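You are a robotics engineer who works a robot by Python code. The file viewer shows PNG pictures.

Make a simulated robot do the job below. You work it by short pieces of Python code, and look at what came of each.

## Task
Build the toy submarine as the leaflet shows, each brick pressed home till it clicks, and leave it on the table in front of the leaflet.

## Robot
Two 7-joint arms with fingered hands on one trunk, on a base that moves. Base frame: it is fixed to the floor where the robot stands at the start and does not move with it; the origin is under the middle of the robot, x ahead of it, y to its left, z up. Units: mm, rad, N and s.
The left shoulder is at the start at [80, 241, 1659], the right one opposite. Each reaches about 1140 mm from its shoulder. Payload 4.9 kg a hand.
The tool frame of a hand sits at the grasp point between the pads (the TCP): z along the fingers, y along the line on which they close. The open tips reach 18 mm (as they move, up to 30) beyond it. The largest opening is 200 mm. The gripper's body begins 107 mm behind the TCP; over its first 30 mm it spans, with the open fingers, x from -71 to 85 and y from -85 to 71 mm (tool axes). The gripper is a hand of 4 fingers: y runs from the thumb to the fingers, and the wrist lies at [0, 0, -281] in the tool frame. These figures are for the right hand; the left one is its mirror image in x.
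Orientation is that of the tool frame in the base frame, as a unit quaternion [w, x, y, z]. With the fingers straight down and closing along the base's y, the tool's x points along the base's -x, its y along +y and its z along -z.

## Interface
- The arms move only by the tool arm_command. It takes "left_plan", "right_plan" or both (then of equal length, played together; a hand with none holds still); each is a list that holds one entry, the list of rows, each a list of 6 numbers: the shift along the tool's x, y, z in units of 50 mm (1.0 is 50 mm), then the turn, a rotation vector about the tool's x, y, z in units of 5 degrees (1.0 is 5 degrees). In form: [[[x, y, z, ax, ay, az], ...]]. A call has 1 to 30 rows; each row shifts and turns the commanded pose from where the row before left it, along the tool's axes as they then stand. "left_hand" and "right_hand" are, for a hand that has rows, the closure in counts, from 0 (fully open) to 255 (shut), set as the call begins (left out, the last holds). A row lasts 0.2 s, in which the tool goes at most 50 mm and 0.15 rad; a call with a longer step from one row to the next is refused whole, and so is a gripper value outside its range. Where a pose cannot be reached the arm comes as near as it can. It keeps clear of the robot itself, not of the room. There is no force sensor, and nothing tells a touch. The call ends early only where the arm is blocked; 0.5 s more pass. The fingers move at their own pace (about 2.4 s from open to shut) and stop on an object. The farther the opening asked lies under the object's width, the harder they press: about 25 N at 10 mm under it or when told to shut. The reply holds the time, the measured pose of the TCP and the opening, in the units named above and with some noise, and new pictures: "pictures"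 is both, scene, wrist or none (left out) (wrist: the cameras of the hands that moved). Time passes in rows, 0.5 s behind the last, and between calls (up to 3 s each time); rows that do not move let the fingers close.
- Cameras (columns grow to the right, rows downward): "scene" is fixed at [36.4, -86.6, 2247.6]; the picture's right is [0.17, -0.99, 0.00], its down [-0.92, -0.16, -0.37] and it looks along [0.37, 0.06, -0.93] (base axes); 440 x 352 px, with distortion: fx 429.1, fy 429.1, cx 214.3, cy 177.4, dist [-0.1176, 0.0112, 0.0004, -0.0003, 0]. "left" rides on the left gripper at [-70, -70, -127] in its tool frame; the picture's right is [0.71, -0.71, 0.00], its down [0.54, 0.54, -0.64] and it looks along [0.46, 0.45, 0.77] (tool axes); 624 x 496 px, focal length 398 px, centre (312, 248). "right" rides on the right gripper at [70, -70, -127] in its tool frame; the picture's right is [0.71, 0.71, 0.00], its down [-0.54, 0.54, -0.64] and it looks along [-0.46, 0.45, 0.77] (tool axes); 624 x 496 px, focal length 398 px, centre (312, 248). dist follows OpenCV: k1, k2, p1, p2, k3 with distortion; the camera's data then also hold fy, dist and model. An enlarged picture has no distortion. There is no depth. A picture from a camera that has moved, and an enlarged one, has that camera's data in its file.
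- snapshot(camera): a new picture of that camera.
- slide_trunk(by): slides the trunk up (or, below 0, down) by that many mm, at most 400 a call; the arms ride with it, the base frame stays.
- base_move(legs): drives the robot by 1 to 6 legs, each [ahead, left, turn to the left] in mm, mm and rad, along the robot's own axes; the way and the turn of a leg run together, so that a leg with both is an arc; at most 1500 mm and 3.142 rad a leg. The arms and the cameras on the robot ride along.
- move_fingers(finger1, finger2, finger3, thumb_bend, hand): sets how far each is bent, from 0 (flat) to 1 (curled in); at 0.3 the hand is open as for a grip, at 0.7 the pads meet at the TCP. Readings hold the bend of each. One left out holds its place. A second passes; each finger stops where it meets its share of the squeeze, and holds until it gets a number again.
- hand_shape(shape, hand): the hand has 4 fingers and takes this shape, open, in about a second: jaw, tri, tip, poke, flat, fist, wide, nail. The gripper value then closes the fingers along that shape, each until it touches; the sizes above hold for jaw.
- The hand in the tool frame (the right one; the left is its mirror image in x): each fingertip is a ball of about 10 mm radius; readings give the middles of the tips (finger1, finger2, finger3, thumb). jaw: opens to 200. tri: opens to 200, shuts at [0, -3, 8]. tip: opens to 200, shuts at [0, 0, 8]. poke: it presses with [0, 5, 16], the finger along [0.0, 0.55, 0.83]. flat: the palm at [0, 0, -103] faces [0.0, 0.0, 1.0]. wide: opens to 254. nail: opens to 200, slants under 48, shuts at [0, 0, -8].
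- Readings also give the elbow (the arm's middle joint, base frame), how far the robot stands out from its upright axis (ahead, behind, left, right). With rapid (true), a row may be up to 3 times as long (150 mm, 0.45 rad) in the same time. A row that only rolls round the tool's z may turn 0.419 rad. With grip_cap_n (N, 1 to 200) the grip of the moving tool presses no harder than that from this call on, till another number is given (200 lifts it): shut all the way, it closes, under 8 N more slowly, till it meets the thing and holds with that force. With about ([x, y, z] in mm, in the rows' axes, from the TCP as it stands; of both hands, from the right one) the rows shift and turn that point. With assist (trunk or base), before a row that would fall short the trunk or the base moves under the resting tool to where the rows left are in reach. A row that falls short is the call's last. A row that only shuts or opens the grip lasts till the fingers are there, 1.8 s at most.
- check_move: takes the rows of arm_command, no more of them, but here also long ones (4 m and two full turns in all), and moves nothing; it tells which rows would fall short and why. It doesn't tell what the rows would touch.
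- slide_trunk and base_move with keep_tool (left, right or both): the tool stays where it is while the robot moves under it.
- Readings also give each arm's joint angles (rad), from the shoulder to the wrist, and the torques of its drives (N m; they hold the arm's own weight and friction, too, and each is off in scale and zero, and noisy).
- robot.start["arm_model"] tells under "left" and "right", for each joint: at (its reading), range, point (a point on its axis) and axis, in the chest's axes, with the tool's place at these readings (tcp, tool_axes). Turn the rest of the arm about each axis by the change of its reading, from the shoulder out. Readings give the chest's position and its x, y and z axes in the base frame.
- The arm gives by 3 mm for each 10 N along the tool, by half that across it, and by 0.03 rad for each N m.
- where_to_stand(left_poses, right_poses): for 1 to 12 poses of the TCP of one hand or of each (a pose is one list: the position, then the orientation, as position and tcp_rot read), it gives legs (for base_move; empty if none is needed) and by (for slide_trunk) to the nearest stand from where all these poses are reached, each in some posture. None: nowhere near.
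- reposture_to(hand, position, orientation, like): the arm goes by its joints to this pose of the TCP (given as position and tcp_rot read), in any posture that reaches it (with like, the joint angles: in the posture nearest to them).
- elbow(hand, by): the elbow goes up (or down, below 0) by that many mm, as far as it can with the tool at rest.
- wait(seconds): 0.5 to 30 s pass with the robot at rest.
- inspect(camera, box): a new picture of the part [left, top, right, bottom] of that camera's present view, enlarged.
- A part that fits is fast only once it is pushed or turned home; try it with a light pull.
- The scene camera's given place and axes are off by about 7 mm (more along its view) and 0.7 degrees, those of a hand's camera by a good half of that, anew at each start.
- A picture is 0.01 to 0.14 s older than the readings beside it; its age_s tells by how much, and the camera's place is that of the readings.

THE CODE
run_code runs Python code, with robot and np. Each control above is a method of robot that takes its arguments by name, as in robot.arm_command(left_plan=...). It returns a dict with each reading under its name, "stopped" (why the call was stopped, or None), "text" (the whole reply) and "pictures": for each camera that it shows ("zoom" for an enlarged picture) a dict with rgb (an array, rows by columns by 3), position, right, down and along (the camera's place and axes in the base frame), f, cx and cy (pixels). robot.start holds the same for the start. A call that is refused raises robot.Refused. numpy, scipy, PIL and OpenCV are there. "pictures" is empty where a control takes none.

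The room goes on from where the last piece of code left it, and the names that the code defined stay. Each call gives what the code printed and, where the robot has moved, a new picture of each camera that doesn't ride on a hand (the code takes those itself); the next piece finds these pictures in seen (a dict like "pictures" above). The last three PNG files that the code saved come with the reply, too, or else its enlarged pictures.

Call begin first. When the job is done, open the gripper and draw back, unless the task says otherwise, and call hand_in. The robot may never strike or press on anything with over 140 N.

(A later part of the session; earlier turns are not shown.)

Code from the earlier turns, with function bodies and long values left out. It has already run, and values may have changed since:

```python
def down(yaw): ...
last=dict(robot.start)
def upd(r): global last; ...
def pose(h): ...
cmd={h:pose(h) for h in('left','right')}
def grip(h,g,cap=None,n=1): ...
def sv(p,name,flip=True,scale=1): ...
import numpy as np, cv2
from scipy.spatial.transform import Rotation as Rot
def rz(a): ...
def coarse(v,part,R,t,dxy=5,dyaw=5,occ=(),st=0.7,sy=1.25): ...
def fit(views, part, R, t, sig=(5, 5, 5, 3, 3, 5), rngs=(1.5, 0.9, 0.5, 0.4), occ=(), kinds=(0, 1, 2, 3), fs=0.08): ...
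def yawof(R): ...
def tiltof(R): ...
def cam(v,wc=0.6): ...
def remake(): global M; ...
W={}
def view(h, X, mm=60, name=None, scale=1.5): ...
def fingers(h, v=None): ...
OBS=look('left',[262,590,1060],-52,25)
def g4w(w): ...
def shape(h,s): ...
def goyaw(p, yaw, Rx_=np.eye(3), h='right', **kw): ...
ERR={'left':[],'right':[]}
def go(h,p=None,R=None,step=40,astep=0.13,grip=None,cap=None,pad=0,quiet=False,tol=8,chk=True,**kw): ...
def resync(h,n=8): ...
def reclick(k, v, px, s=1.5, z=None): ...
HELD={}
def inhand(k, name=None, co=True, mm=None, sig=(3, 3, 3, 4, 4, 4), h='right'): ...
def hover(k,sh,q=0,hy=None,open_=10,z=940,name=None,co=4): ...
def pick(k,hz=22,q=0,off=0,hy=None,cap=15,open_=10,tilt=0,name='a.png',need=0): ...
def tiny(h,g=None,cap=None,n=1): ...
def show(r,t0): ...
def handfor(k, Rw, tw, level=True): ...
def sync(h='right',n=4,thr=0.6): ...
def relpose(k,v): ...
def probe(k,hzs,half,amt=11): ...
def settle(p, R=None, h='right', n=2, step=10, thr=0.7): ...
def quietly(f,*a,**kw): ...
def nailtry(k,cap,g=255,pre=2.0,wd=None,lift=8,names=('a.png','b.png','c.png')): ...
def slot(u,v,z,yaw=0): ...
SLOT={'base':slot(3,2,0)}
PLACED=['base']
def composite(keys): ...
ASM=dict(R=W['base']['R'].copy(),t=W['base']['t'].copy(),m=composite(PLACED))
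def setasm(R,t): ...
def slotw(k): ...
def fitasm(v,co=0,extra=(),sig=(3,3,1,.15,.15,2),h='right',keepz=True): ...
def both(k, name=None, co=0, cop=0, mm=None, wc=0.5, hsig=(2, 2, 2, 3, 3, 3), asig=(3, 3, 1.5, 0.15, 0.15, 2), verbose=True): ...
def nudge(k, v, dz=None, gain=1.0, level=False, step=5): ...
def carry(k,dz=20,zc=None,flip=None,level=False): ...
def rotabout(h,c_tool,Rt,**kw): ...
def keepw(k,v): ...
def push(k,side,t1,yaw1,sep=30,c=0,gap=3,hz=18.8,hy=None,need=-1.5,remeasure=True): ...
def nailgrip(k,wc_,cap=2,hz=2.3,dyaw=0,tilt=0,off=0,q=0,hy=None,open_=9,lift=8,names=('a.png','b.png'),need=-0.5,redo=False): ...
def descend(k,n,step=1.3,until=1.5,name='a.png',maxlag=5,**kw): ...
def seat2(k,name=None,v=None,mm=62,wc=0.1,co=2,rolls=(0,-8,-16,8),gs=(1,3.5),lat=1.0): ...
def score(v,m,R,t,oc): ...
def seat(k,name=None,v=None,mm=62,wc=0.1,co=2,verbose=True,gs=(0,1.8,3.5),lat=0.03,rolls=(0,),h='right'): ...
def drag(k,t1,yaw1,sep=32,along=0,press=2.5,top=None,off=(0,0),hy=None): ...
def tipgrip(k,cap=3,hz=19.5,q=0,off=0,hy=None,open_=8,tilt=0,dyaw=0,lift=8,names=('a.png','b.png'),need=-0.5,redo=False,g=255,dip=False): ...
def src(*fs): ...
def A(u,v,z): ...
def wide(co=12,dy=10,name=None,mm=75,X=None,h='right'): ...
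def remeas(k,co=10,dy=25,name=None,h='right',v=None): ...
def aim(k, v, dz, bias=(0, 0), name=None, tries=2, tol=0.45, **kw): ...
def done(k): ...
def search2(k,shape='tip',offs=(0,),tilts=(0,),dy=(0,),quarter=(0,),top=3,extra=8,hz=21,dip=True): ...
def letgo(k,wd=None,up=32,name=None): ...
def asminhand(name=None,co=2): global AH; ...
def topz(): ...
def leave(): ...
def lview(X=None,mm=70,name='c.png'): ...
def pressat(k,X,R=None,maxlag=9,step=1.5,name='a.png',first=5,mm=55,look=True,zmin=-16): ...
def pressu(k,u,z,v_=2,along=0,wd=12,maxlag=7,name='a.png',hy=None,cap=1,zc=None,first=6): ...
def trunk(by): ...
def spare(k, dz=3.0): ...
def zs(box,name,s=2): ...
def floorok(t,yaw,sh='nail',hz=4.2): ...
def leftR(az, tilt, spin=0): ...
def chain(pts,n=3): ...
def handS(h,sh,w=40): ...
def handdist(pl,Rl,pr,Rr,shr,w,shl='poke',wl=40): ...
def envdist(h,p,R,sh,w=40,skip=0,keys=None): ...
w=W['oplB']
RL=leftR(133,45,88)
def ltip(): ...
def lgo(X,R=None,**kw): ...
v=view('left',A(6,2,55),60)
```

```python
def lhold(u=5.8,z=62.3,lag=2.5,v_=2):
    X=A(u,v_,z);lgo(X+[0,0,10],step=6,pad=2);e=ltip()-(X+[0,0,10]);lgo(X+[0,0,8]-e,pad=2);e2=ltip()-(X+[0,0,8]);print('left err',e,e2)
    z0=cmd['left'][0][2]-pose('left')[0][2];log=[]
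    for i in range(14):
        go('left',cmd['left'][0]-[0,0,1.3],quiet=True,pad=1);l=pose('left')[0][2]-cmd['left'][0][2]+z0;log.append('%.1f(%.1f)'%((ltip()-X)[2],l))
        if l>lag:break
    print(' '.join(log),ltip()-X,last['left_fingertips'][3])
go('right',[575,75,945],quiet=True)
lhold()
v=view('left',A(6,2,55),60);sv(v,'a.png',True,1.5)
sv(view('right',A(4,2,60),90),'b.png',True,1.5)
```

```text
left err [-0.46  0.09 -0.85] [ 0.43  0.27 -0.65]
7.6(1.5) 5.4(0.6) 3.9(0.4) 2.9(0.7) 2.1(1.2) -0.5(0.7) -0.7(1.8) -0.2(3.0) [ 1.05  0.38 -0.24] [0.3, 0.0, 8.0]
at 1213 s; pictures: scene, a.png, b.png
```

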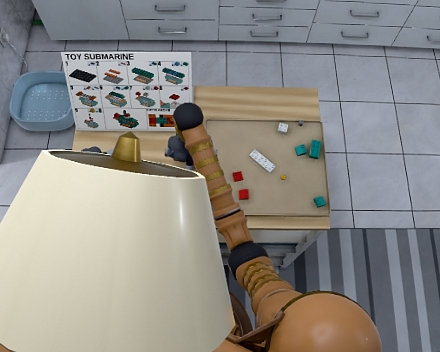

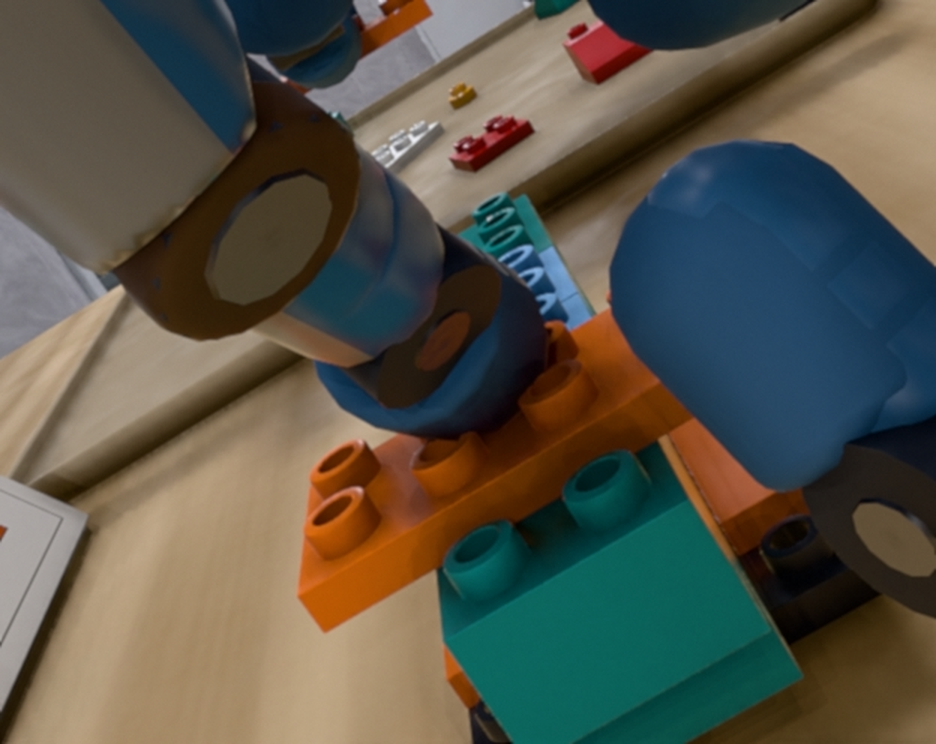

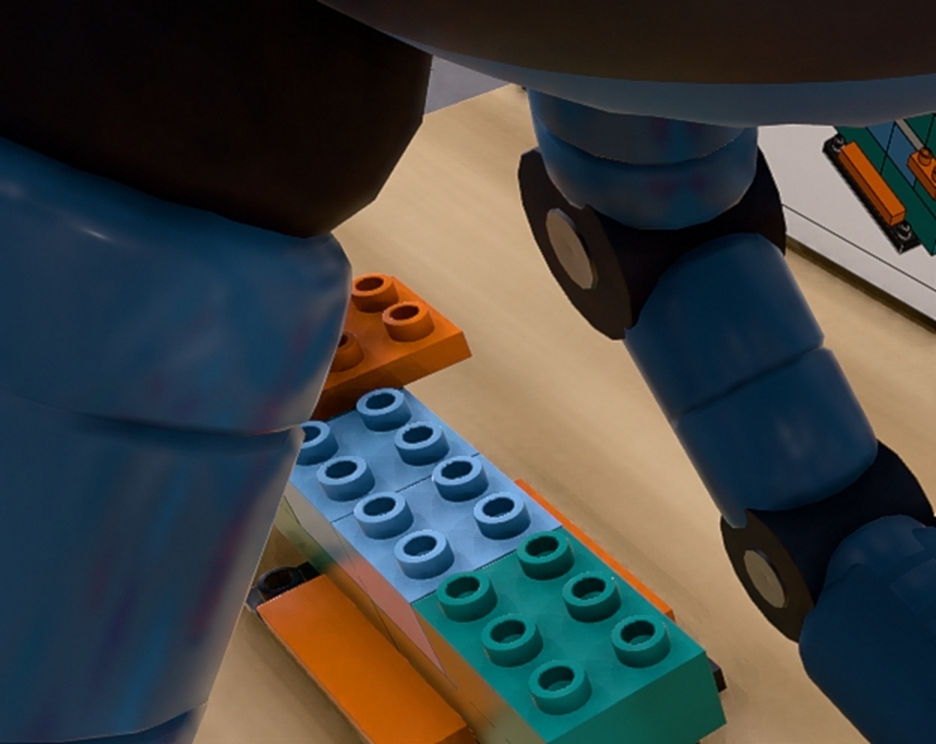

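```python
go('left',cmd['left'][0]-[0,0,1.2],quiet=True,pad=1)
k='oplB';R=cmd['right'][1];pt=slotw(k)[1]+[0,0,18]-R@HELD[k][1]
print([handdist(*cmd['left'],pt+[0,0,d],R,'nail',30) for d in(-18,0,20)])
go('right',pt+[6,-35,8],step=20,quiet=True);go('right',pt,step=10,pad=1,quiet=True)
v=both(k,'a.png',co=4,cop=2,mm=75)
v=aim(k,v,7,(0,0),'a.png',tries=3)
sv(view('left',A(-2,2,50),45),'b.png',True,1.5);print(pose('left')[0]-cmd['left'][0])
```

```text
[(np.float64(20.0), array([ 79.,   0., -43.]), array([  0.,  62., -90.])), (np.float64(15.0), array([ 91.,   0., -48.]), array([  0.,  62., -90.])), (np.float64(10.1), array([ 91.,   0., -48.]), array([  0.,  69., -67.]))]
z 928.3/931.0 e [ 1.55  1.05 20.13] yaw 0.38 tilt [-0.3  -0.97] | hand [ 0.57 -0.34  4.21] 335 0.061 | asm [532.96 252.33 860.31] 99.26 [-0.11  0.14] 940 0.105
z 915.2/918.1 e [-0.41  0.22  6.85] yaw 0.46 tilt [-0.21 -1.15] | hand [ 0.57 -0.36  4.2 ] 334 0.056 | asm [533.61 253.34 860.9 ] 99.11 [-0.19  0.09] 579 0.094
[-0.58 -0.36  1.53]
at 1218 s; pictures: scene, a.png, b.png
```

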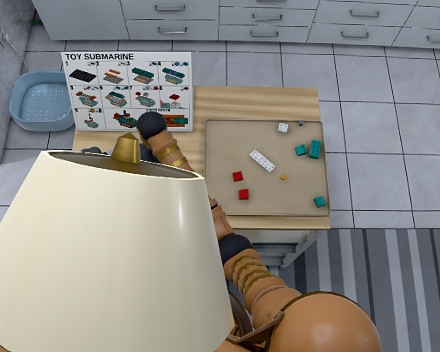

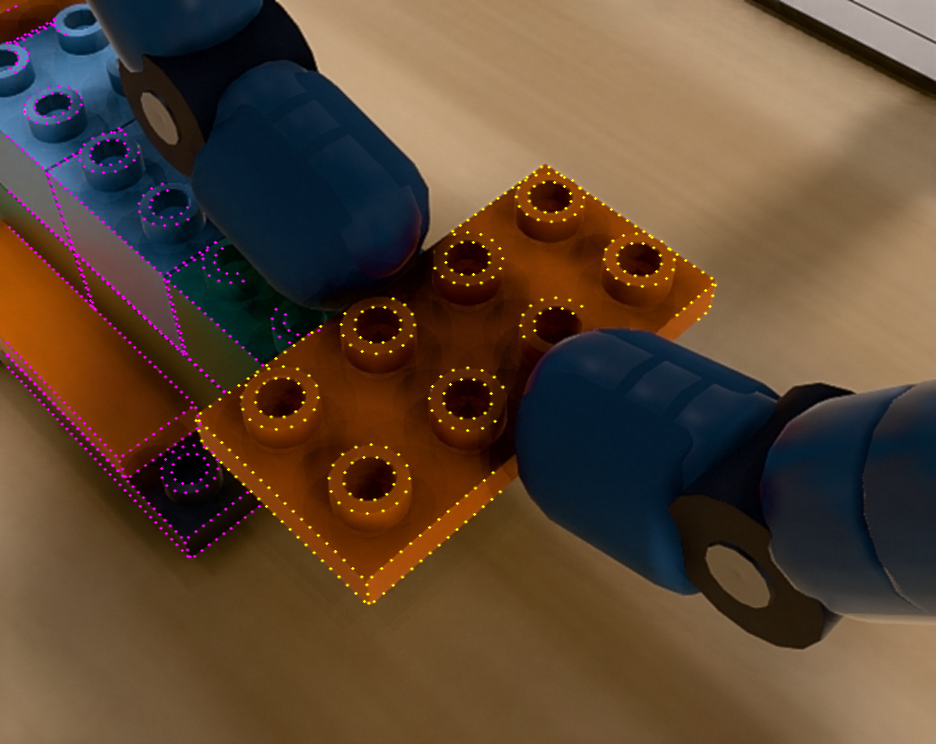

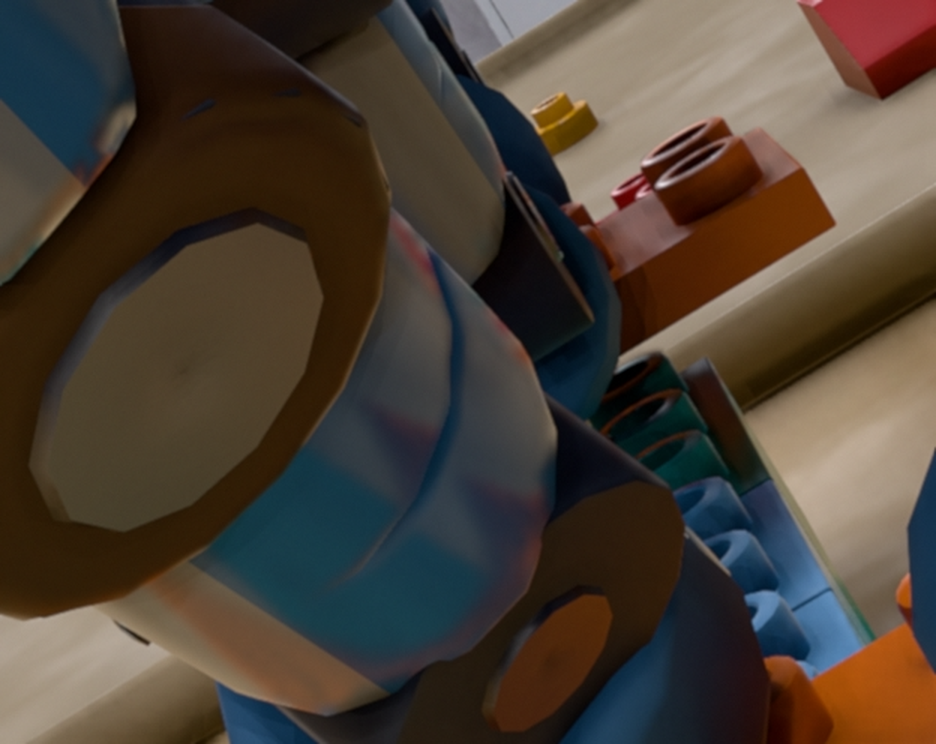

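```python
print(ltip()-A(5.8,2,62.3),last['chest position'],last['left_joint torques'],ERR['left'][-3:],ERR['right'][-5:])
for i in range(3):
    r=upd(robot.wait(seconds=0.5));print(pose('left')[0]-cmd['left'][0],pose('right')[0]-cmd['right'][0],last['left_joint torques'][1],last['left_joint torques'][3])
```

```text
[-3.86 -1.32 -2.43] [-27.0, 2.4, 1541.4] [-1.21, -2.62, 2.54, 7.17, -0.58, -0.02, -0.01] [array([-0.08,  0.54,  0.23,  0.08, -0.08,  0.19]), array([-0.18,  0.54,  1.43, -0.02, -0.03,  0.15]), array([ 0.92,  0.44,  2.13, -0.05, -0.25,  0.32])] [array([ 0.7 ,  1.5 ,  0.6 , -0.01,  0.11, -0.28]), array([ 0.3 ,  2.7 ,  2.8 , -0.01,  0.11, -0.17]), array([-0.03,  1.85,  3.07, -0.01,  0.11, -0.28]), array([ 0.47,  2.05,  2.67, -0.01,  0.11, -0.17]), array([ 0.48,  2.12,  2.9 , -0.01,  0.11,  0.1 ])]
[-0.18 -0.46  1.13] [0.68 2.22 2.9 ] -3.45 6.4
[-0.18 -0.56  1.13] [0.68 2.12 2.9 ] -3.24 6.57
[-0.48 -0.26  1.43] [0.58 2.22 3.  ] -3.24 6.48
at 1219 s; pictures: scene
```

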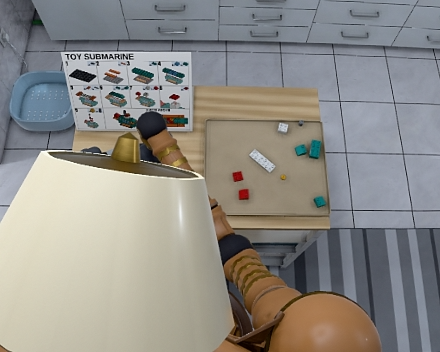

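```python
cmd['right']=(cmd['right'][0]+np.array([0.55,2.1,2.9]),cmd['right'][1]);ERR['right'].clear()
go('left',cmd['left'][0]-[0,0,1.5],quiet=True,pad=1);print(pose('left')[0]-cmd['left'][0],last['left_joint torques'][1],last['left_joint torques'][3],last['left_fingertips'][3])
v=both(k,co=2,cop=1.5,mm=75,wc=0.15)
vv=dict(v);vv['tl']=v['tl']-np.array([0,0.8]);nudge(k,vv,dz=6,level=True);v=both(k,co=2,cop=1.5,mm=75,wc=0.15)
if abs(v['e'][:2]).max()>0.45:v=aim(k,v,5.5,(0,0),tries=2,mm=75)
v=descend(k,3,step=1.2,until=3.3,maxlag=2.5,mm=75)
sv(view('left',A(-2,2,50),35),'b.png',True,1.5)
```

```text
[1.12 0.54 4.13] -3.68 4.0 [-0.4, 0.6, 6.7]
z 918.1/918.2 e [0.01 0.52 7.13] yaw 0.38 tilt [-0.27  0.47] | hand [0.56 0.13 4.31] 317 0.058 | asm [533.68 253.91 861.23] 99.22 [-0.11  0.2 ] 849 0.104
z 917.0/916.9 e [ 0.53 -0.63  6.08] yaw -0.18 tilt [-0.31  0.49] | hand [0.56 0.11 4.28] 317 0.06 | asm [533.52 253.05 861.68] 99.12 [-0.09  0.14] 862 0.103
z 916.4/916.4 e [-0.05 -0.51  5.43] yaw -0.14 tilt [-0.31  0.44] | hand [0.58 0.11 4.26] 313 0.056 | asm [533.01 253.3  861.56] 99.14 [-0.16  0.16] 848 0.105
z 916.5/916.5 e [-0.91  0.73  5.76] yaw -0.20 tilt [-0.34 -0.95] | hand [ 0.55 -0.1   4.25] 326 0.061 | asm [534.37 252.92 861.76] 99.12 [-0.12  0.17] 844 0.103
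z 915.3/915.9 e [-0.75 -0.23  4.19] yaw -0.18 tilt [-0.39 -1.59] | hand [ 0.56 -0.18  4.23] 329 0.063 | asm [534.1  252.93 861.87] 99.12 [-0.15  0.18] 836 0.108
z 914.1/914.3 e [-0.48 -0.14  3.65] yaw -0.19 tilt [-0.29 -1.74] | hand [ 0.6  -0.27  4.14] 329 0.062 | asm [533.79 253.   861.44] 99.13 [-0.08  0.16] 836 0.105
z 912.9/913.3 e [-0.01 -0.01  2.59] yaw -0.11 tilt [-0.07 -3.87] | hand [ 0.84 -0.03  4.07] 322 0.062 | asm [533.09 253.12 861.37] 99.09 [-0.1   0.17] 825 0.112
at 1224 s; pictures: scene, a.png, b.png
```

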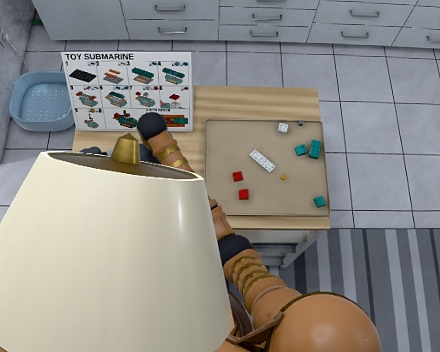

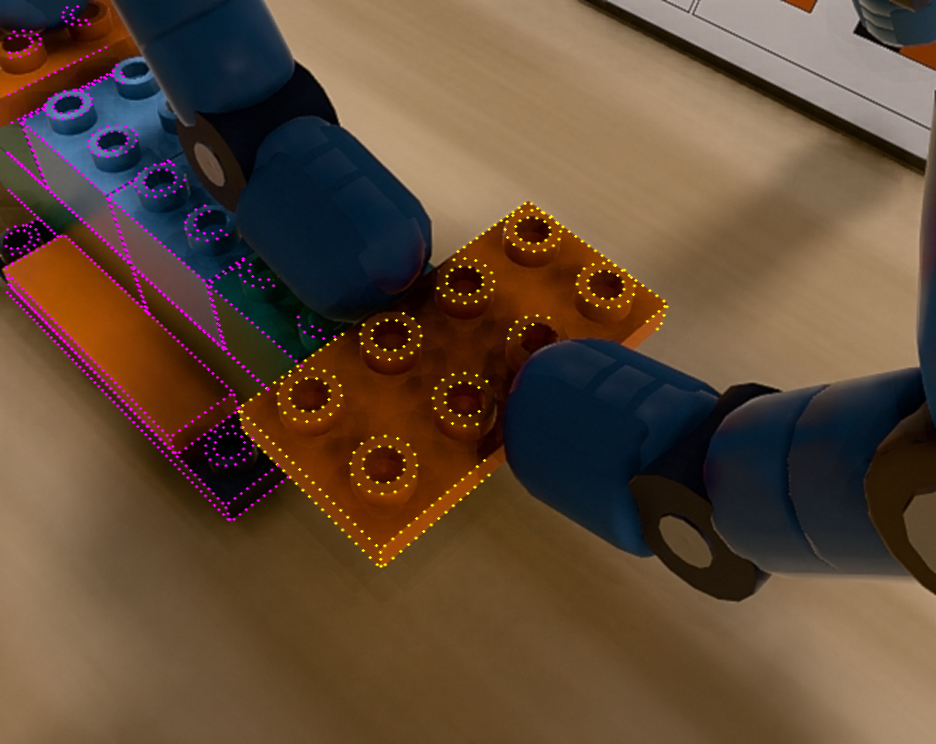

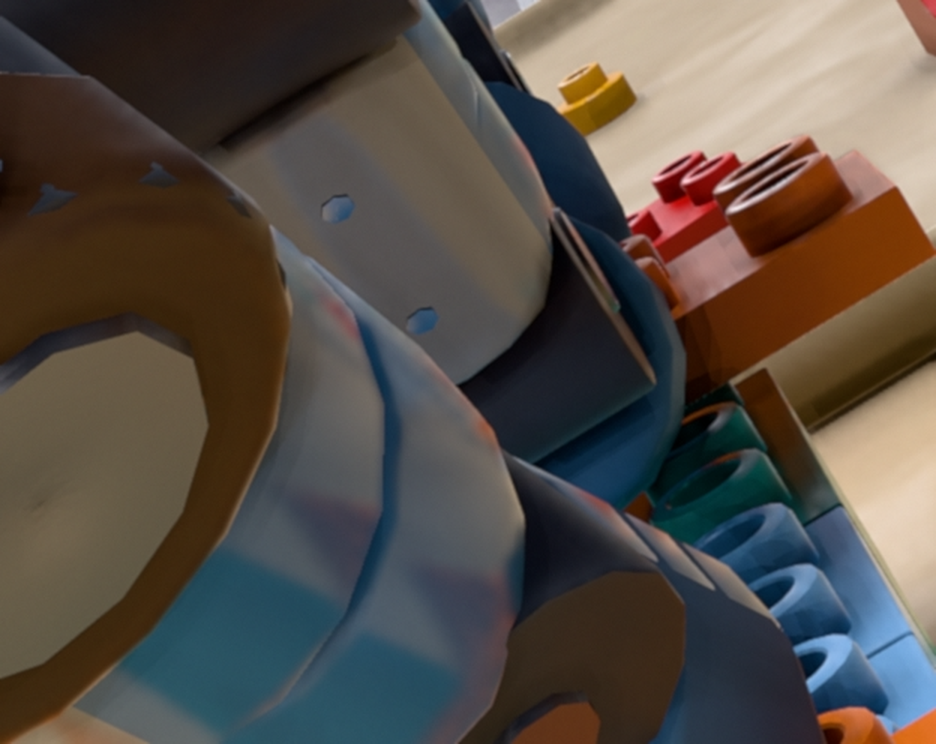

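```python
def leanv(deg,c=None,dz=0):
    p,R=cmd['right'];c=p if c is None else c;dR=Rot.from_rotvec(ASM['R'][:,1]*np.radians(deg)).as_matrix();go('right',c+dR@(p-c)+[0,0,dz],dR@R,quiet=True,pad=1)
leanv(1.5,A(-3,2,50))
for i in range(4):
    v=both(k,'a.png',wc=0.1,cop=1.4,co=1.5,mm=70,hsig=(2,2,2,6,6,3));s=v['e'][2]-8*np.sin(np.radians(v['tl'][1]));lag=pose('right')[0][2]-cmd['right'][0][2]
    print('   at studs %.2f lag %.1f'%(s,lag),last['right_width'],last['right_fingertips'][1],last['right_fingertips'][3])
    if s<1.5 or lag>3.5 or v['tl'][1]<-8 or i==3:break
    go('right',cmd['right'][0]-[0,0,1.0],quiet=True,pad=1)
sv(view('left',A(-2,2,50),35),'b.png',True,1.5)
```

```text
z 912.4/913.3 e [0.03 0.03 2.62] yaw -0.19 tilt [-0.3  -0.97] | hand [0.7  0.46 3.97] 330 0.065 | asm [533.02 252.89 861.46] 99.21 [-0.21  0.17] 679 0.104
   at studs 2.76 lag 0.9 24.7 [-0.3, 22.9, -8.0] [-0.5, -21.2, -7.3]
z 911.4/912.8 e [-0.08  0.05  2.45] yaw -0.13 tilt [-0.4 -1.2] | hand [0.62 0.13 3.6 ] 327 0.057 | asm [533.32 253.46 862.12] 99.11 [-0.14  0.09] 685 0.099
   at studs 2.62 lag 1.4 25.0 [0.4, 22.5, -8.2] [-0.5, -21.2, -7.3]
z 910.4/912.7 e [-0.12  0.04  2.35] yaw -0.15 tilt [-0.16 -1.31] | hand [0.61 0.18 3.57] 326 0.062 | asm [533.24 253.51 862.  ] 99.16 [-0.12  0.1 ] 674 0.098
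   at studs 2.54 lag 2.3 25.0 [0.4, 22.5, -8.2] [-0.5, -21.2, -7.3]
z 909.4/911.5 e [-0.06 -0.    1.74] yaw -0.04 tilt [ 0.26 -2.58] | hand [0.63 0.09 3.35] 325 0.064 | asm [533.03 253.15 861.23] 99.20 [-0.08  0.13] 679 0.1
   at studs 2.10 lag 2.1 25.1 [0.0, 22.5, -8.4] [-0.5, -21.2, -7.3]
at 1226 s; pictures: scene, a.png, b.png
```

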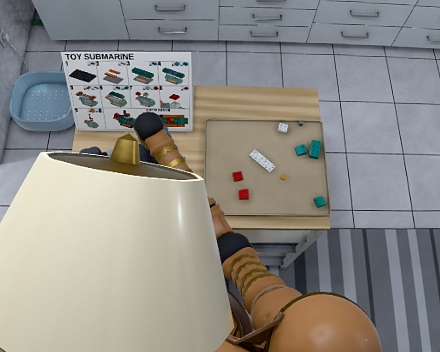

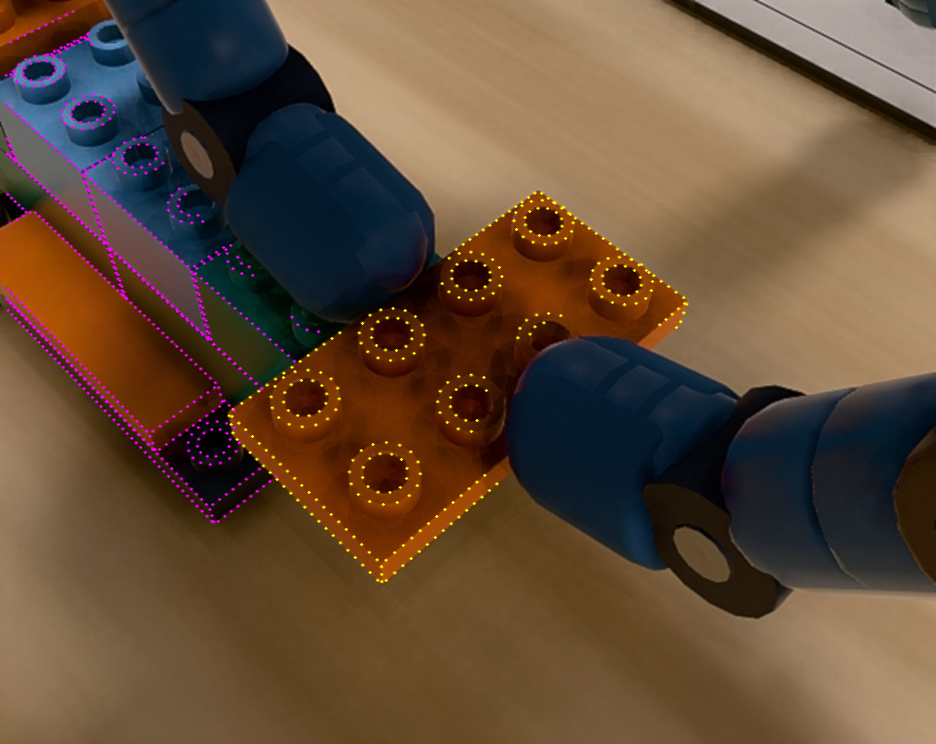

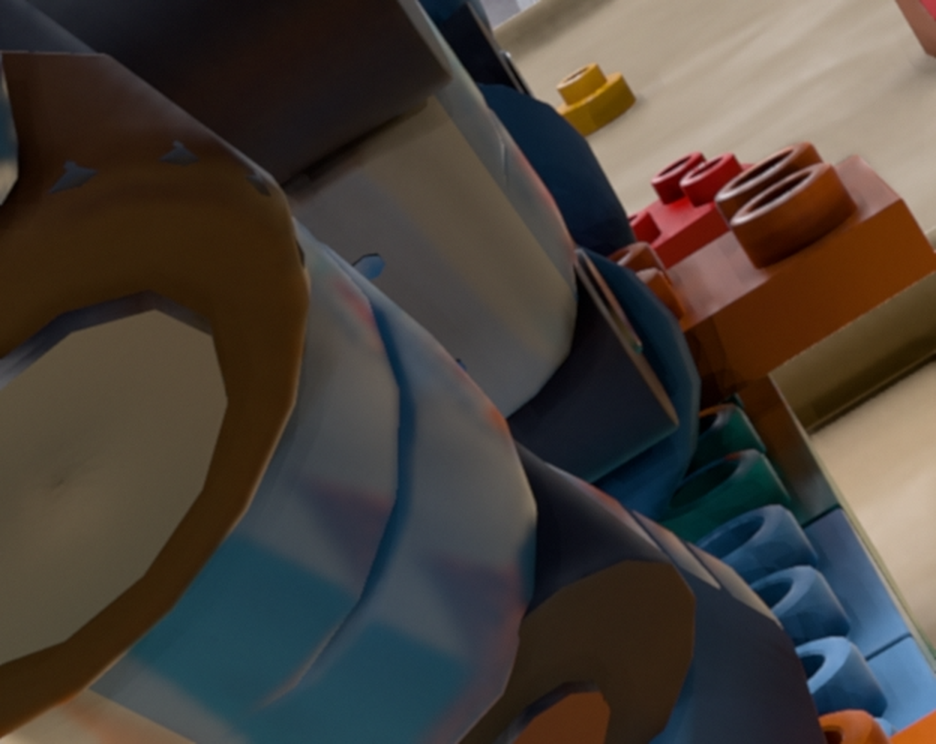

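```python
for i in range(5):
    go('right',cmd['right'][0]-[0,0,1.0],quiet=True,pad=1)
    v=both(k,'a.png',wc=0.1,cop=1.4,co=1.5,mm=70,hsig=(2,2,2,6,6,3));s=v['e'][2]-8*np.sin(np.radians(v['tl'][1]));lag=pose('right')[0][2]-cmd['right'][0][2]
    print('   at studs %.2f lag %.1f'%(s,lag),last['right_width'],last['right_fingertips'][1],last['right_fingertips'][3])
    if s<0.25 or lag>4.5 or v['tl'][1]<-7:break
sv(view('left',A(-2,2,50),35),'b.png',True,1.5)
```

```text
z 908.4/909.6 e [-0.17  0.03  0.88] yaw 0.04 tilt [ 0.48 -3.14] | hand [ 0.74 -0.03  3.2 ] 321 0.059 | asm [533.23 252.56 860.95] 99.10 [-0.13  0.11] 676 0.106
   at studs 1.32 lag 1.2 25.2 [0.0, 22.5, -8.4] [-0.5, -21.2, -7.3]
z 907.4/910.1 e [-0.13  0.06  0.26] yaw 0.07 tilt [ 0.46 -3.46] | hand [ 0.76 -0.1   3.16] 323 0.068 | asm [532.85 253.21 861.61] 99.17 [-0.09  0.12] 672 0.101
   at studs 0.74 lag 2.7 25.2 [0.0, 22.5, -8.4] [-0.5, -21.2, -7.3]
z 906.4/909.6 e [-0.06  0.08  0.  ] yaw 0.19 tilt [ 0.5  -4.94] | hand [ 0.87 -0.41  2.9 ] 323 0.059 | asm [533.03 253.23 861.  ] 99.17 [-0.12  0.08] 665 0.096
   at studs 0.69 lag 3.2 25.9 [0.0, 22.5, -8.4] [-0.5, -21.2, -7.3]
z 905.4/908.8 e [ 0.1  -0.06 -0.37] yaw 0.27 tilt [ 0.49 -5.5 ] | hand [ 0.92 -0.51  2.83] 322 0.055 | asm [533.5  253.63 860.95] 99.14 [-0.12  0.07] 687 0.097
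   at studs 0.39 lag 3.4 25.8 [0.0, 22.5, -8.4] [-0.5, -21.2, -7.3]
z 904.4/908.6 e [ 0.    0.04 -0.33] yaw 0.10 tilt [ 0.49 -6.12] | hand [ 0.86 -0.57  2.66] 317 0.06 | asm [533.18 253.64 861.25] 99.16 [-0.07  0.08] 688 0.099
   at studs 0.52 lag 4.2 26.3 [-0.7, 21.7, -9.4] [-0.5, -21.2, -7.3]
at 1229 s; pictures: scene, a.png, b.png
```

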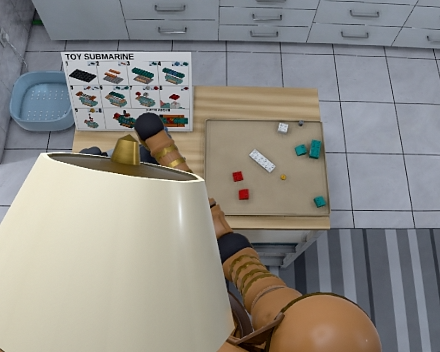

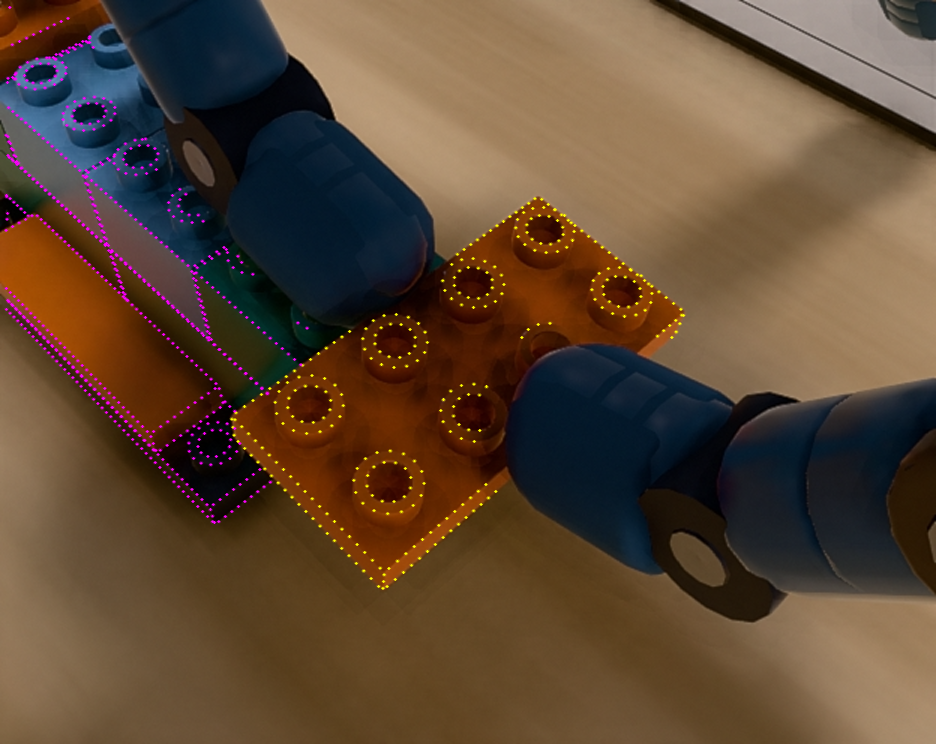

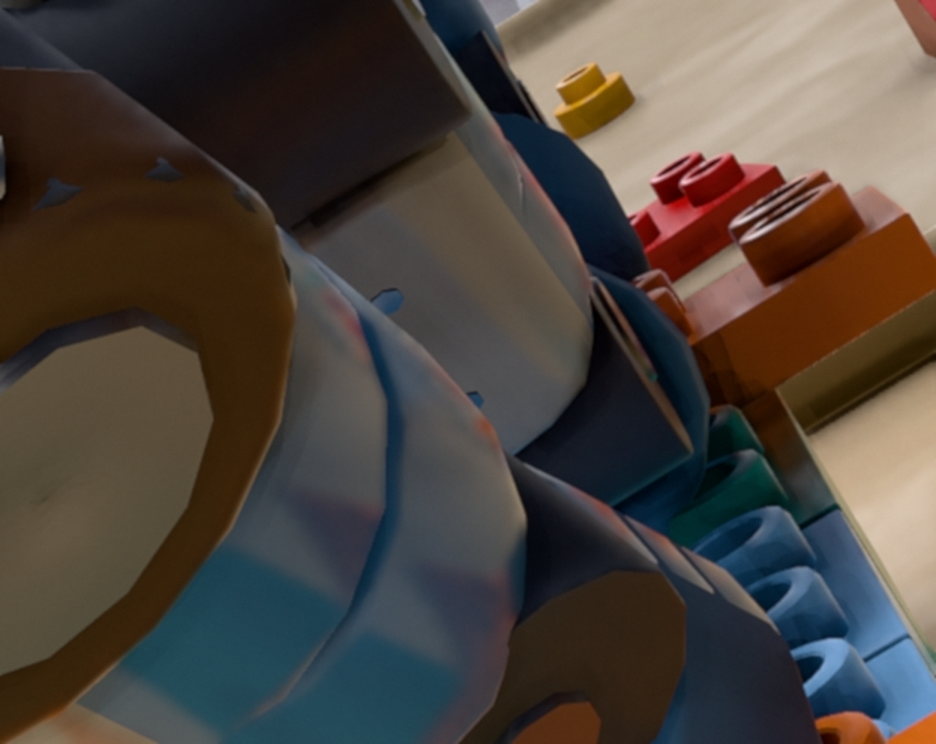

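```python
go('right',cmd['right'][0]+[0,0,4.0],step=2,quiet=True,pad=1)
v=both(k,wc=0.1,cop=1.4,co=1.5,mm=70,hsig=(2,2,2,6,6,3))
r=grip('right',g4w(42),cap=3,n=6);show(r,0)
v=both(k,'a.png',wc=0.1,cop=1.4,co=1.5,mm=70,hsig=(2,2,2,6,6,3))
sv(view('left',A(-2,2,50),35),'b.png',True,1.5)
```

```text
z 908.4/909.4 e [-0.12  0.15  0.13] yaw -0.23 tilt [ 0.25 -2.96] | hand [0.7  0.15 3.21] 322 0.069 | asm [532.65 253.55 861.24] 99.25 [-0.08  0.09] 670 0.1
  t 1232.4 w 43.3 f2 (31.1 -8.6) th (-31.7 -7.7) f1 (146 -13) z 910.4
z 908.4/910.4 e [-0.12  0.21  0.32] yaw 0.01 tilt [ 0.45 -3.36] | hand [0.79 1.07 3.94] 398 0.06 | asm [531.75 252.63 861.02] 99.23 [-0.09  0.12] 683 0.1
at 1232 s; pictures: scene, a.png, b.png
```

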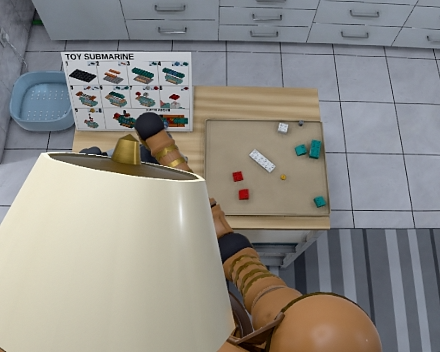

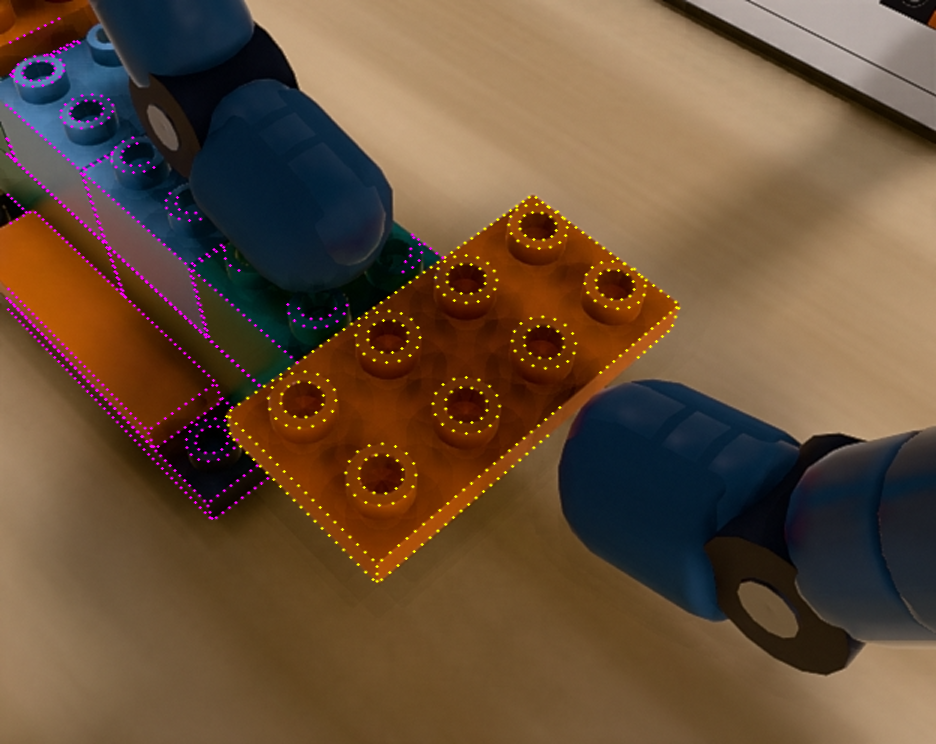

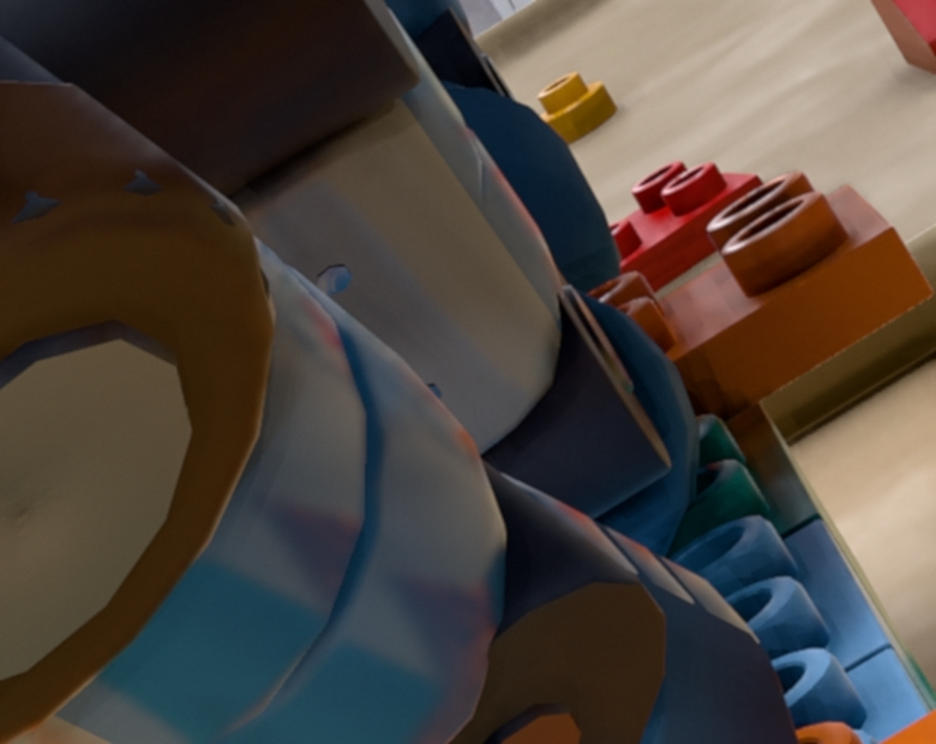

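```python
HELD.clear();ay=yawof(ASM['R'])
go('right',cmd['right'][0]+[0,0,16],step=5,quiet=True)
go('right',A(-8,2,88),down(ay-90),step=20,quiet=True)
shape('right','tip');r=grip('right',g4w(20),cap=1,n=8);r=grip('right',g4w(20),cap=1,n=3);show(r,0)
f2=last['right_fingertips'][1][1];X=A(-1.42-f2/16,2,54.4)
print(handdist(*cmd['left'],X+[0,0,18],down(ay-90),'tip',20),handdist(*cmd['left'],X+[0,0,40],down(ay-90),'tip',20))
go('right',X+[0,0,18+12],step=15,quiet=True,pad=1)
v=seat('oplB','b.png',lat=0.3,mm=70,gs=(0,1));X=A(-1.42-f2/16,2,54.4)
print(pose('left')[0]-cmd['left'][0],last['left_joint torques'][3])
```

```text
t 1241.9 w 20.3 f2 (20.5 7.4) th (-19.8 8.3) f1 (146 -13) z 948.5
(np.float64(31.4), array([ 91.,   0., -48.]), array([  0.,  57., -91.])) (np.float64(31.1), array([ 91.,   0., -48.]), array([  0.,  59., -71.]))
oplB z 945.5/944.7 e [-0.06  0.12  0.25] yaw 0.02 tilt [ 0.46 -3.22] 303 0.061 sc 0.91 | asm [533.16 252.69 861.16] 99.19 [-0.04  0.11] 779 0.086
[1.92 1.04 4.23] 4.98
at 1244 s; pictures: scene, b.png
```

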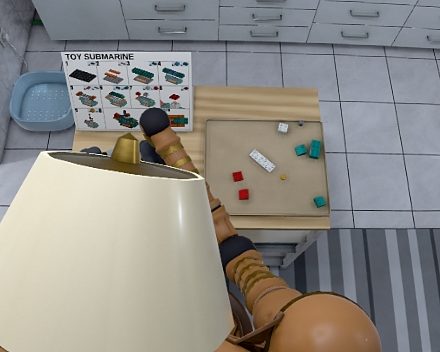

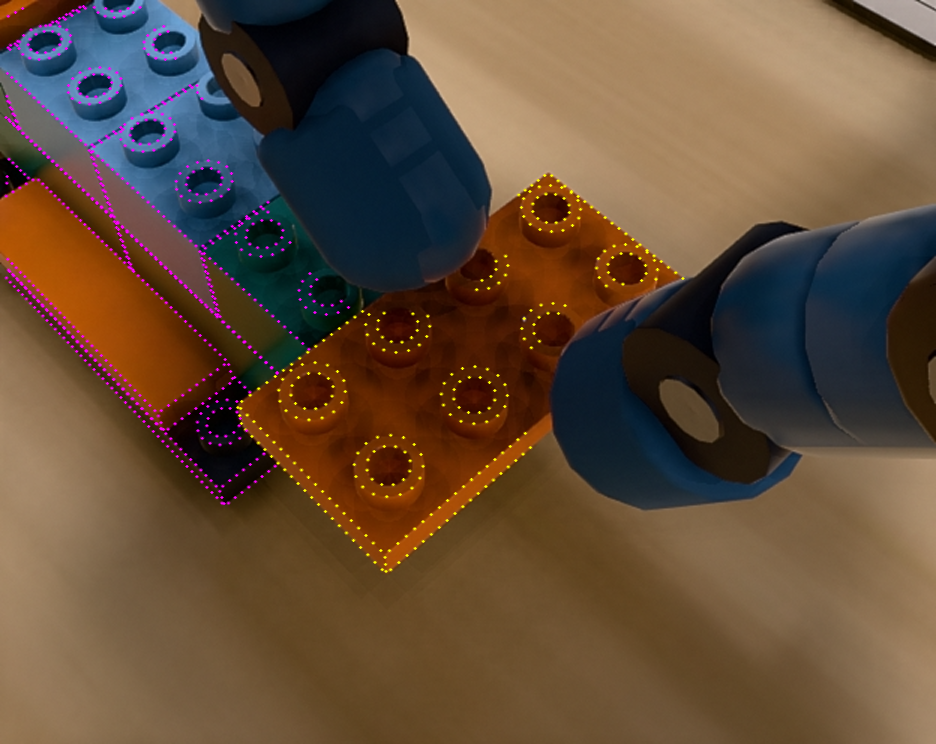

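```python
pressat('oplB',X,maxlag=6,step=1.2,first=4,zmin=-9)
v=seat('oplB','b.png',lat=0.3,mm=70,gs=(0,1))
sv(view('left',A(-2,2,50),35),'c.png',True,1.5)
```

```text
press 2.8/4.3 1.6/2.5 0.4/2.1 -0.8/1.7 -2.0/0.9 -3.2/0.8 -4.4/0.4 -5.6/0.2 -6.8/0.3 torques 21.57 6.71
  t 1252.2 w 19.9 f2 (17.6 7.8) th (-19.8 8.3) f1 (146 -13) z 933.8
oplB z 955.5/956.3 e [-0.26  0.04 -0.53] yaw 0.19 tilt [ 0.03 -1.85] 308 0.074 sc 0.95 | asm [533.18 253.04 862.31] 99.32 [0.14 0.18] 802 0.098
at 1253 s; pictures: scene, a.png, b.png, c.png
```

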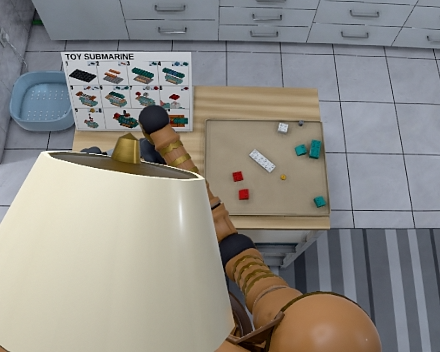

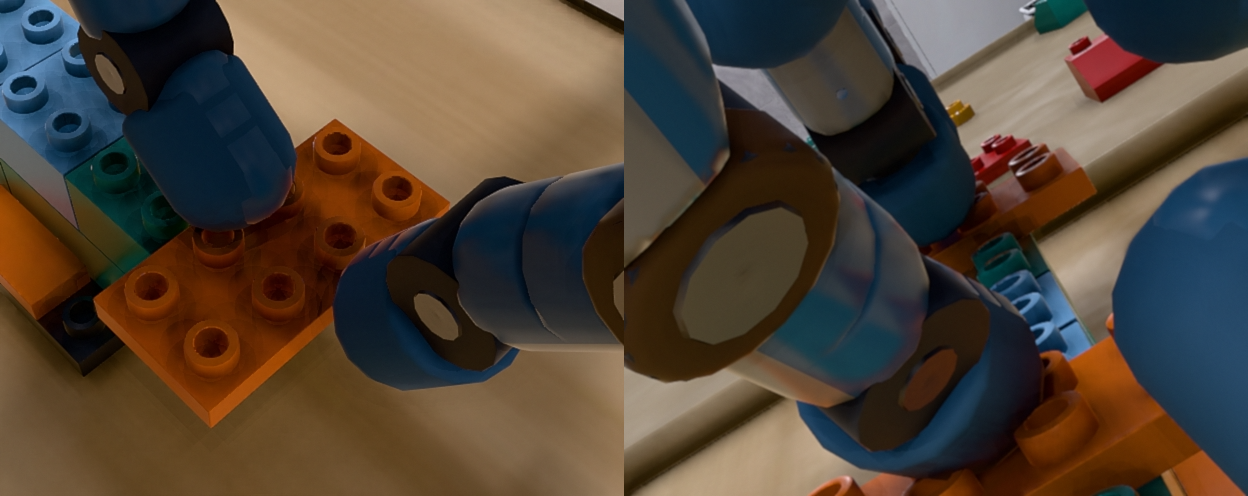

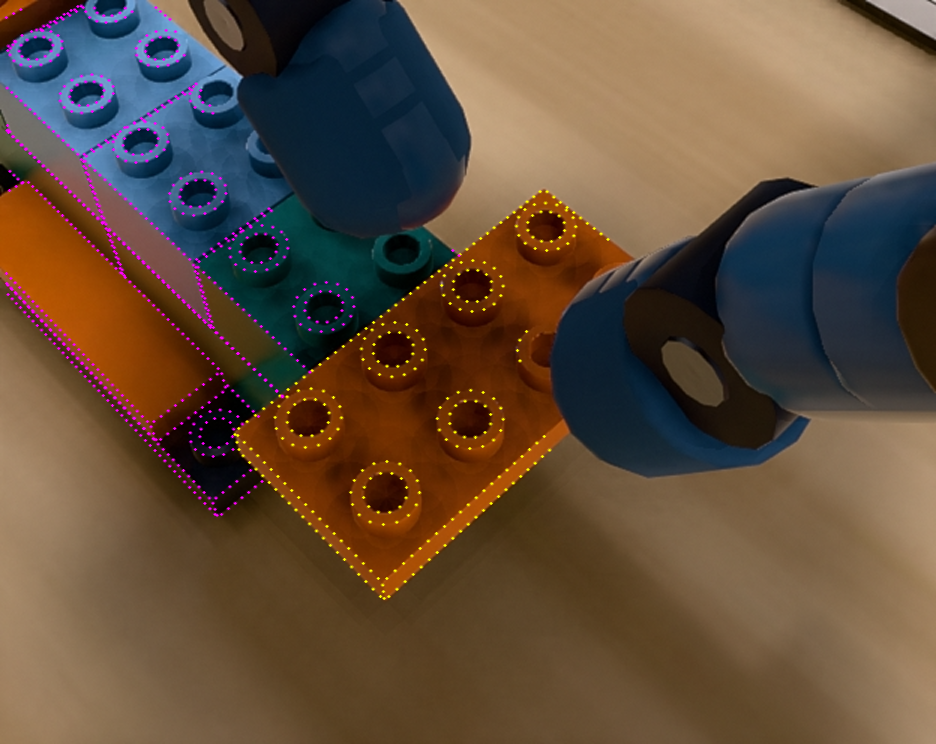

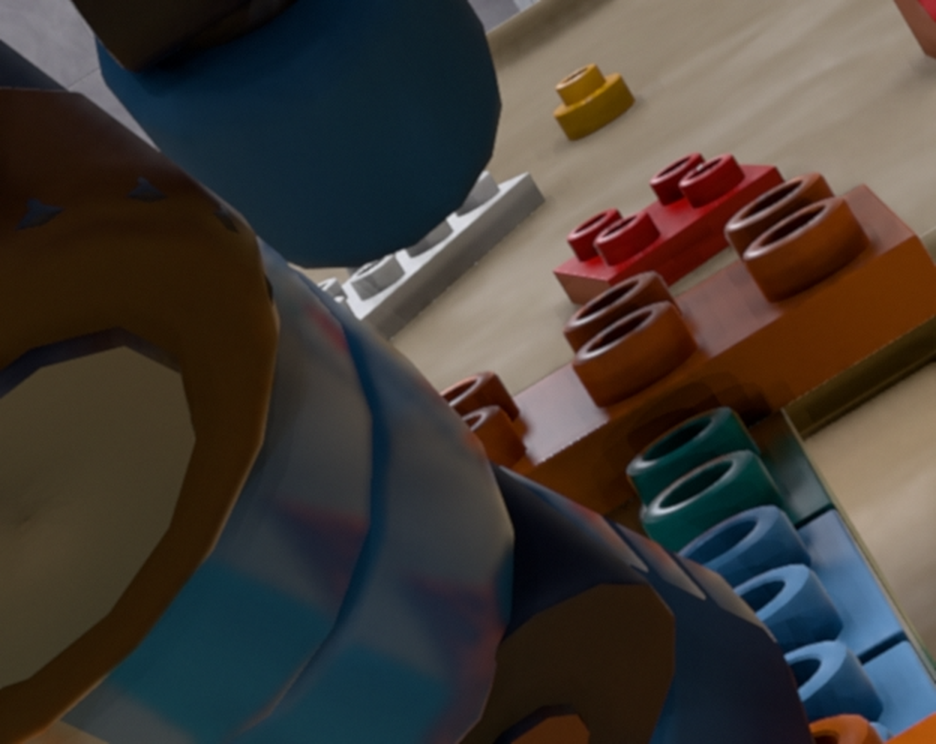

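```python
go('left',cmd['left'][0]+[0,0,25],step=30,quiet=True)
lgo(A(6,2,62.3+45)+[-25,25,0],step=25)
go('left',OBS[0],OBS[1],step=25,astep=0.1,quiet=True);shape('left','wide')
grip('right',g4w(90),cap=3,n=4)
go('right',A(0.5,2,95),quiet=True,pad=1)
done('oplB')
def seats(ks,ref=None,name=None,X=None,mm=80,lat=0.25,h='right'):
    # each part's own pose against the parts in ref, all in one picture
    v=cam(view(h,A(3,2,30) if X is None else X,mm),0.1);ref=ref or PLACED;am=composite(ref);fo=fingers(h,v)+fingers('left' if h=='right' else 'right')
    po=lambda ex:[('p',M[W[q]['ty']],W[q]['R'],W[q]['t']) for q in PLACED if q not in ex]
    Ra,ta=coarse(v,ASM['m'],ASM['R'],ASM['t'],2.5,1.5,fo);setasm(rz(yawof(Ra)),np.r_[ta[:2],ASM['t'][2]])
    Ra,ta,i=fit([v],am,Ra,ta,sig=(3,3,2,.4,.4,2),occ=fo+po(ref),rngs=(1.5,1,.6,.4));print('ref',ta,'%.2f'%yawof(Ra),tiltof(Ra),i['n'],i['med']);items=[]
    for k in ks:
        m=M[W[k]['ty']];Rs,ts=Ra@SLOT[k][0],ta+Ra@SLOT[k][1];oc=fo+po([k]);rnd=m['kind'] in('round','rplate')
        try:
            Rw,tw,i=fit([v],m,Rs,ts,sig=(lat,lat,3,3,3,.01 if rnd else .5),occ=oc,rngs=(1.5,1,.6,.4),fs=0.12);Rr=Ra.T@Rw@SLOT[k][0].T
            print('%6s'%k,'e',Ra.T@(tw-ts),'yaw %.2f'%yawof(Rr),'tilt',tiltof(Rr),i['n'],i['med'],i['sd'][2:5]);items.append((m,Rw,tw))
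        except Exception as e:print(k,'no fit',e)
    if name:sv(v,name,True,1.6)
    return v
v=seats(['t24a','t23a','oplB','blueA','blueB'],ref=['base','tileA','tileB','blueB','t24c'],name='a.png',X=A(0.5,2,35),mm=75)
lview(A(0,2,35),50);
```

```text
ref [535.31 255.62 861.94] 96.77 [-0.1   0.32] 705 0.077
  t24a e [-0.03 -0.05 -0.42] yaw 0.00 tilt [0.64 0.68] 61 0.044 [0.61 1.44 0.38]
  t23a e [ 0.02  0.28 -0.17] yaw 0.37 tilt [ 0.56 -1.47] 199 0.063 [0.28 0.27 0.23]
  oplB e [-0.55  0.19 -0.47] yaw 0.13 tilt [ 0.03 -2.04] 287 0.059 [0.21 0.35 0.22]
 blueA e [-0.12 -0.01  0.36] yaw 0.03 tilt [-0.36 -0.61] 238 0.053 [0.24 0.22 0.18]
 blueB e [ 0.03 -0.06 -0.09] yaw -0.17 tilt [-0.13  0.18] 230 0.065 [0.21 0.26 0.17]
at 1261 s; pictures: scene, a.png, c.png
```

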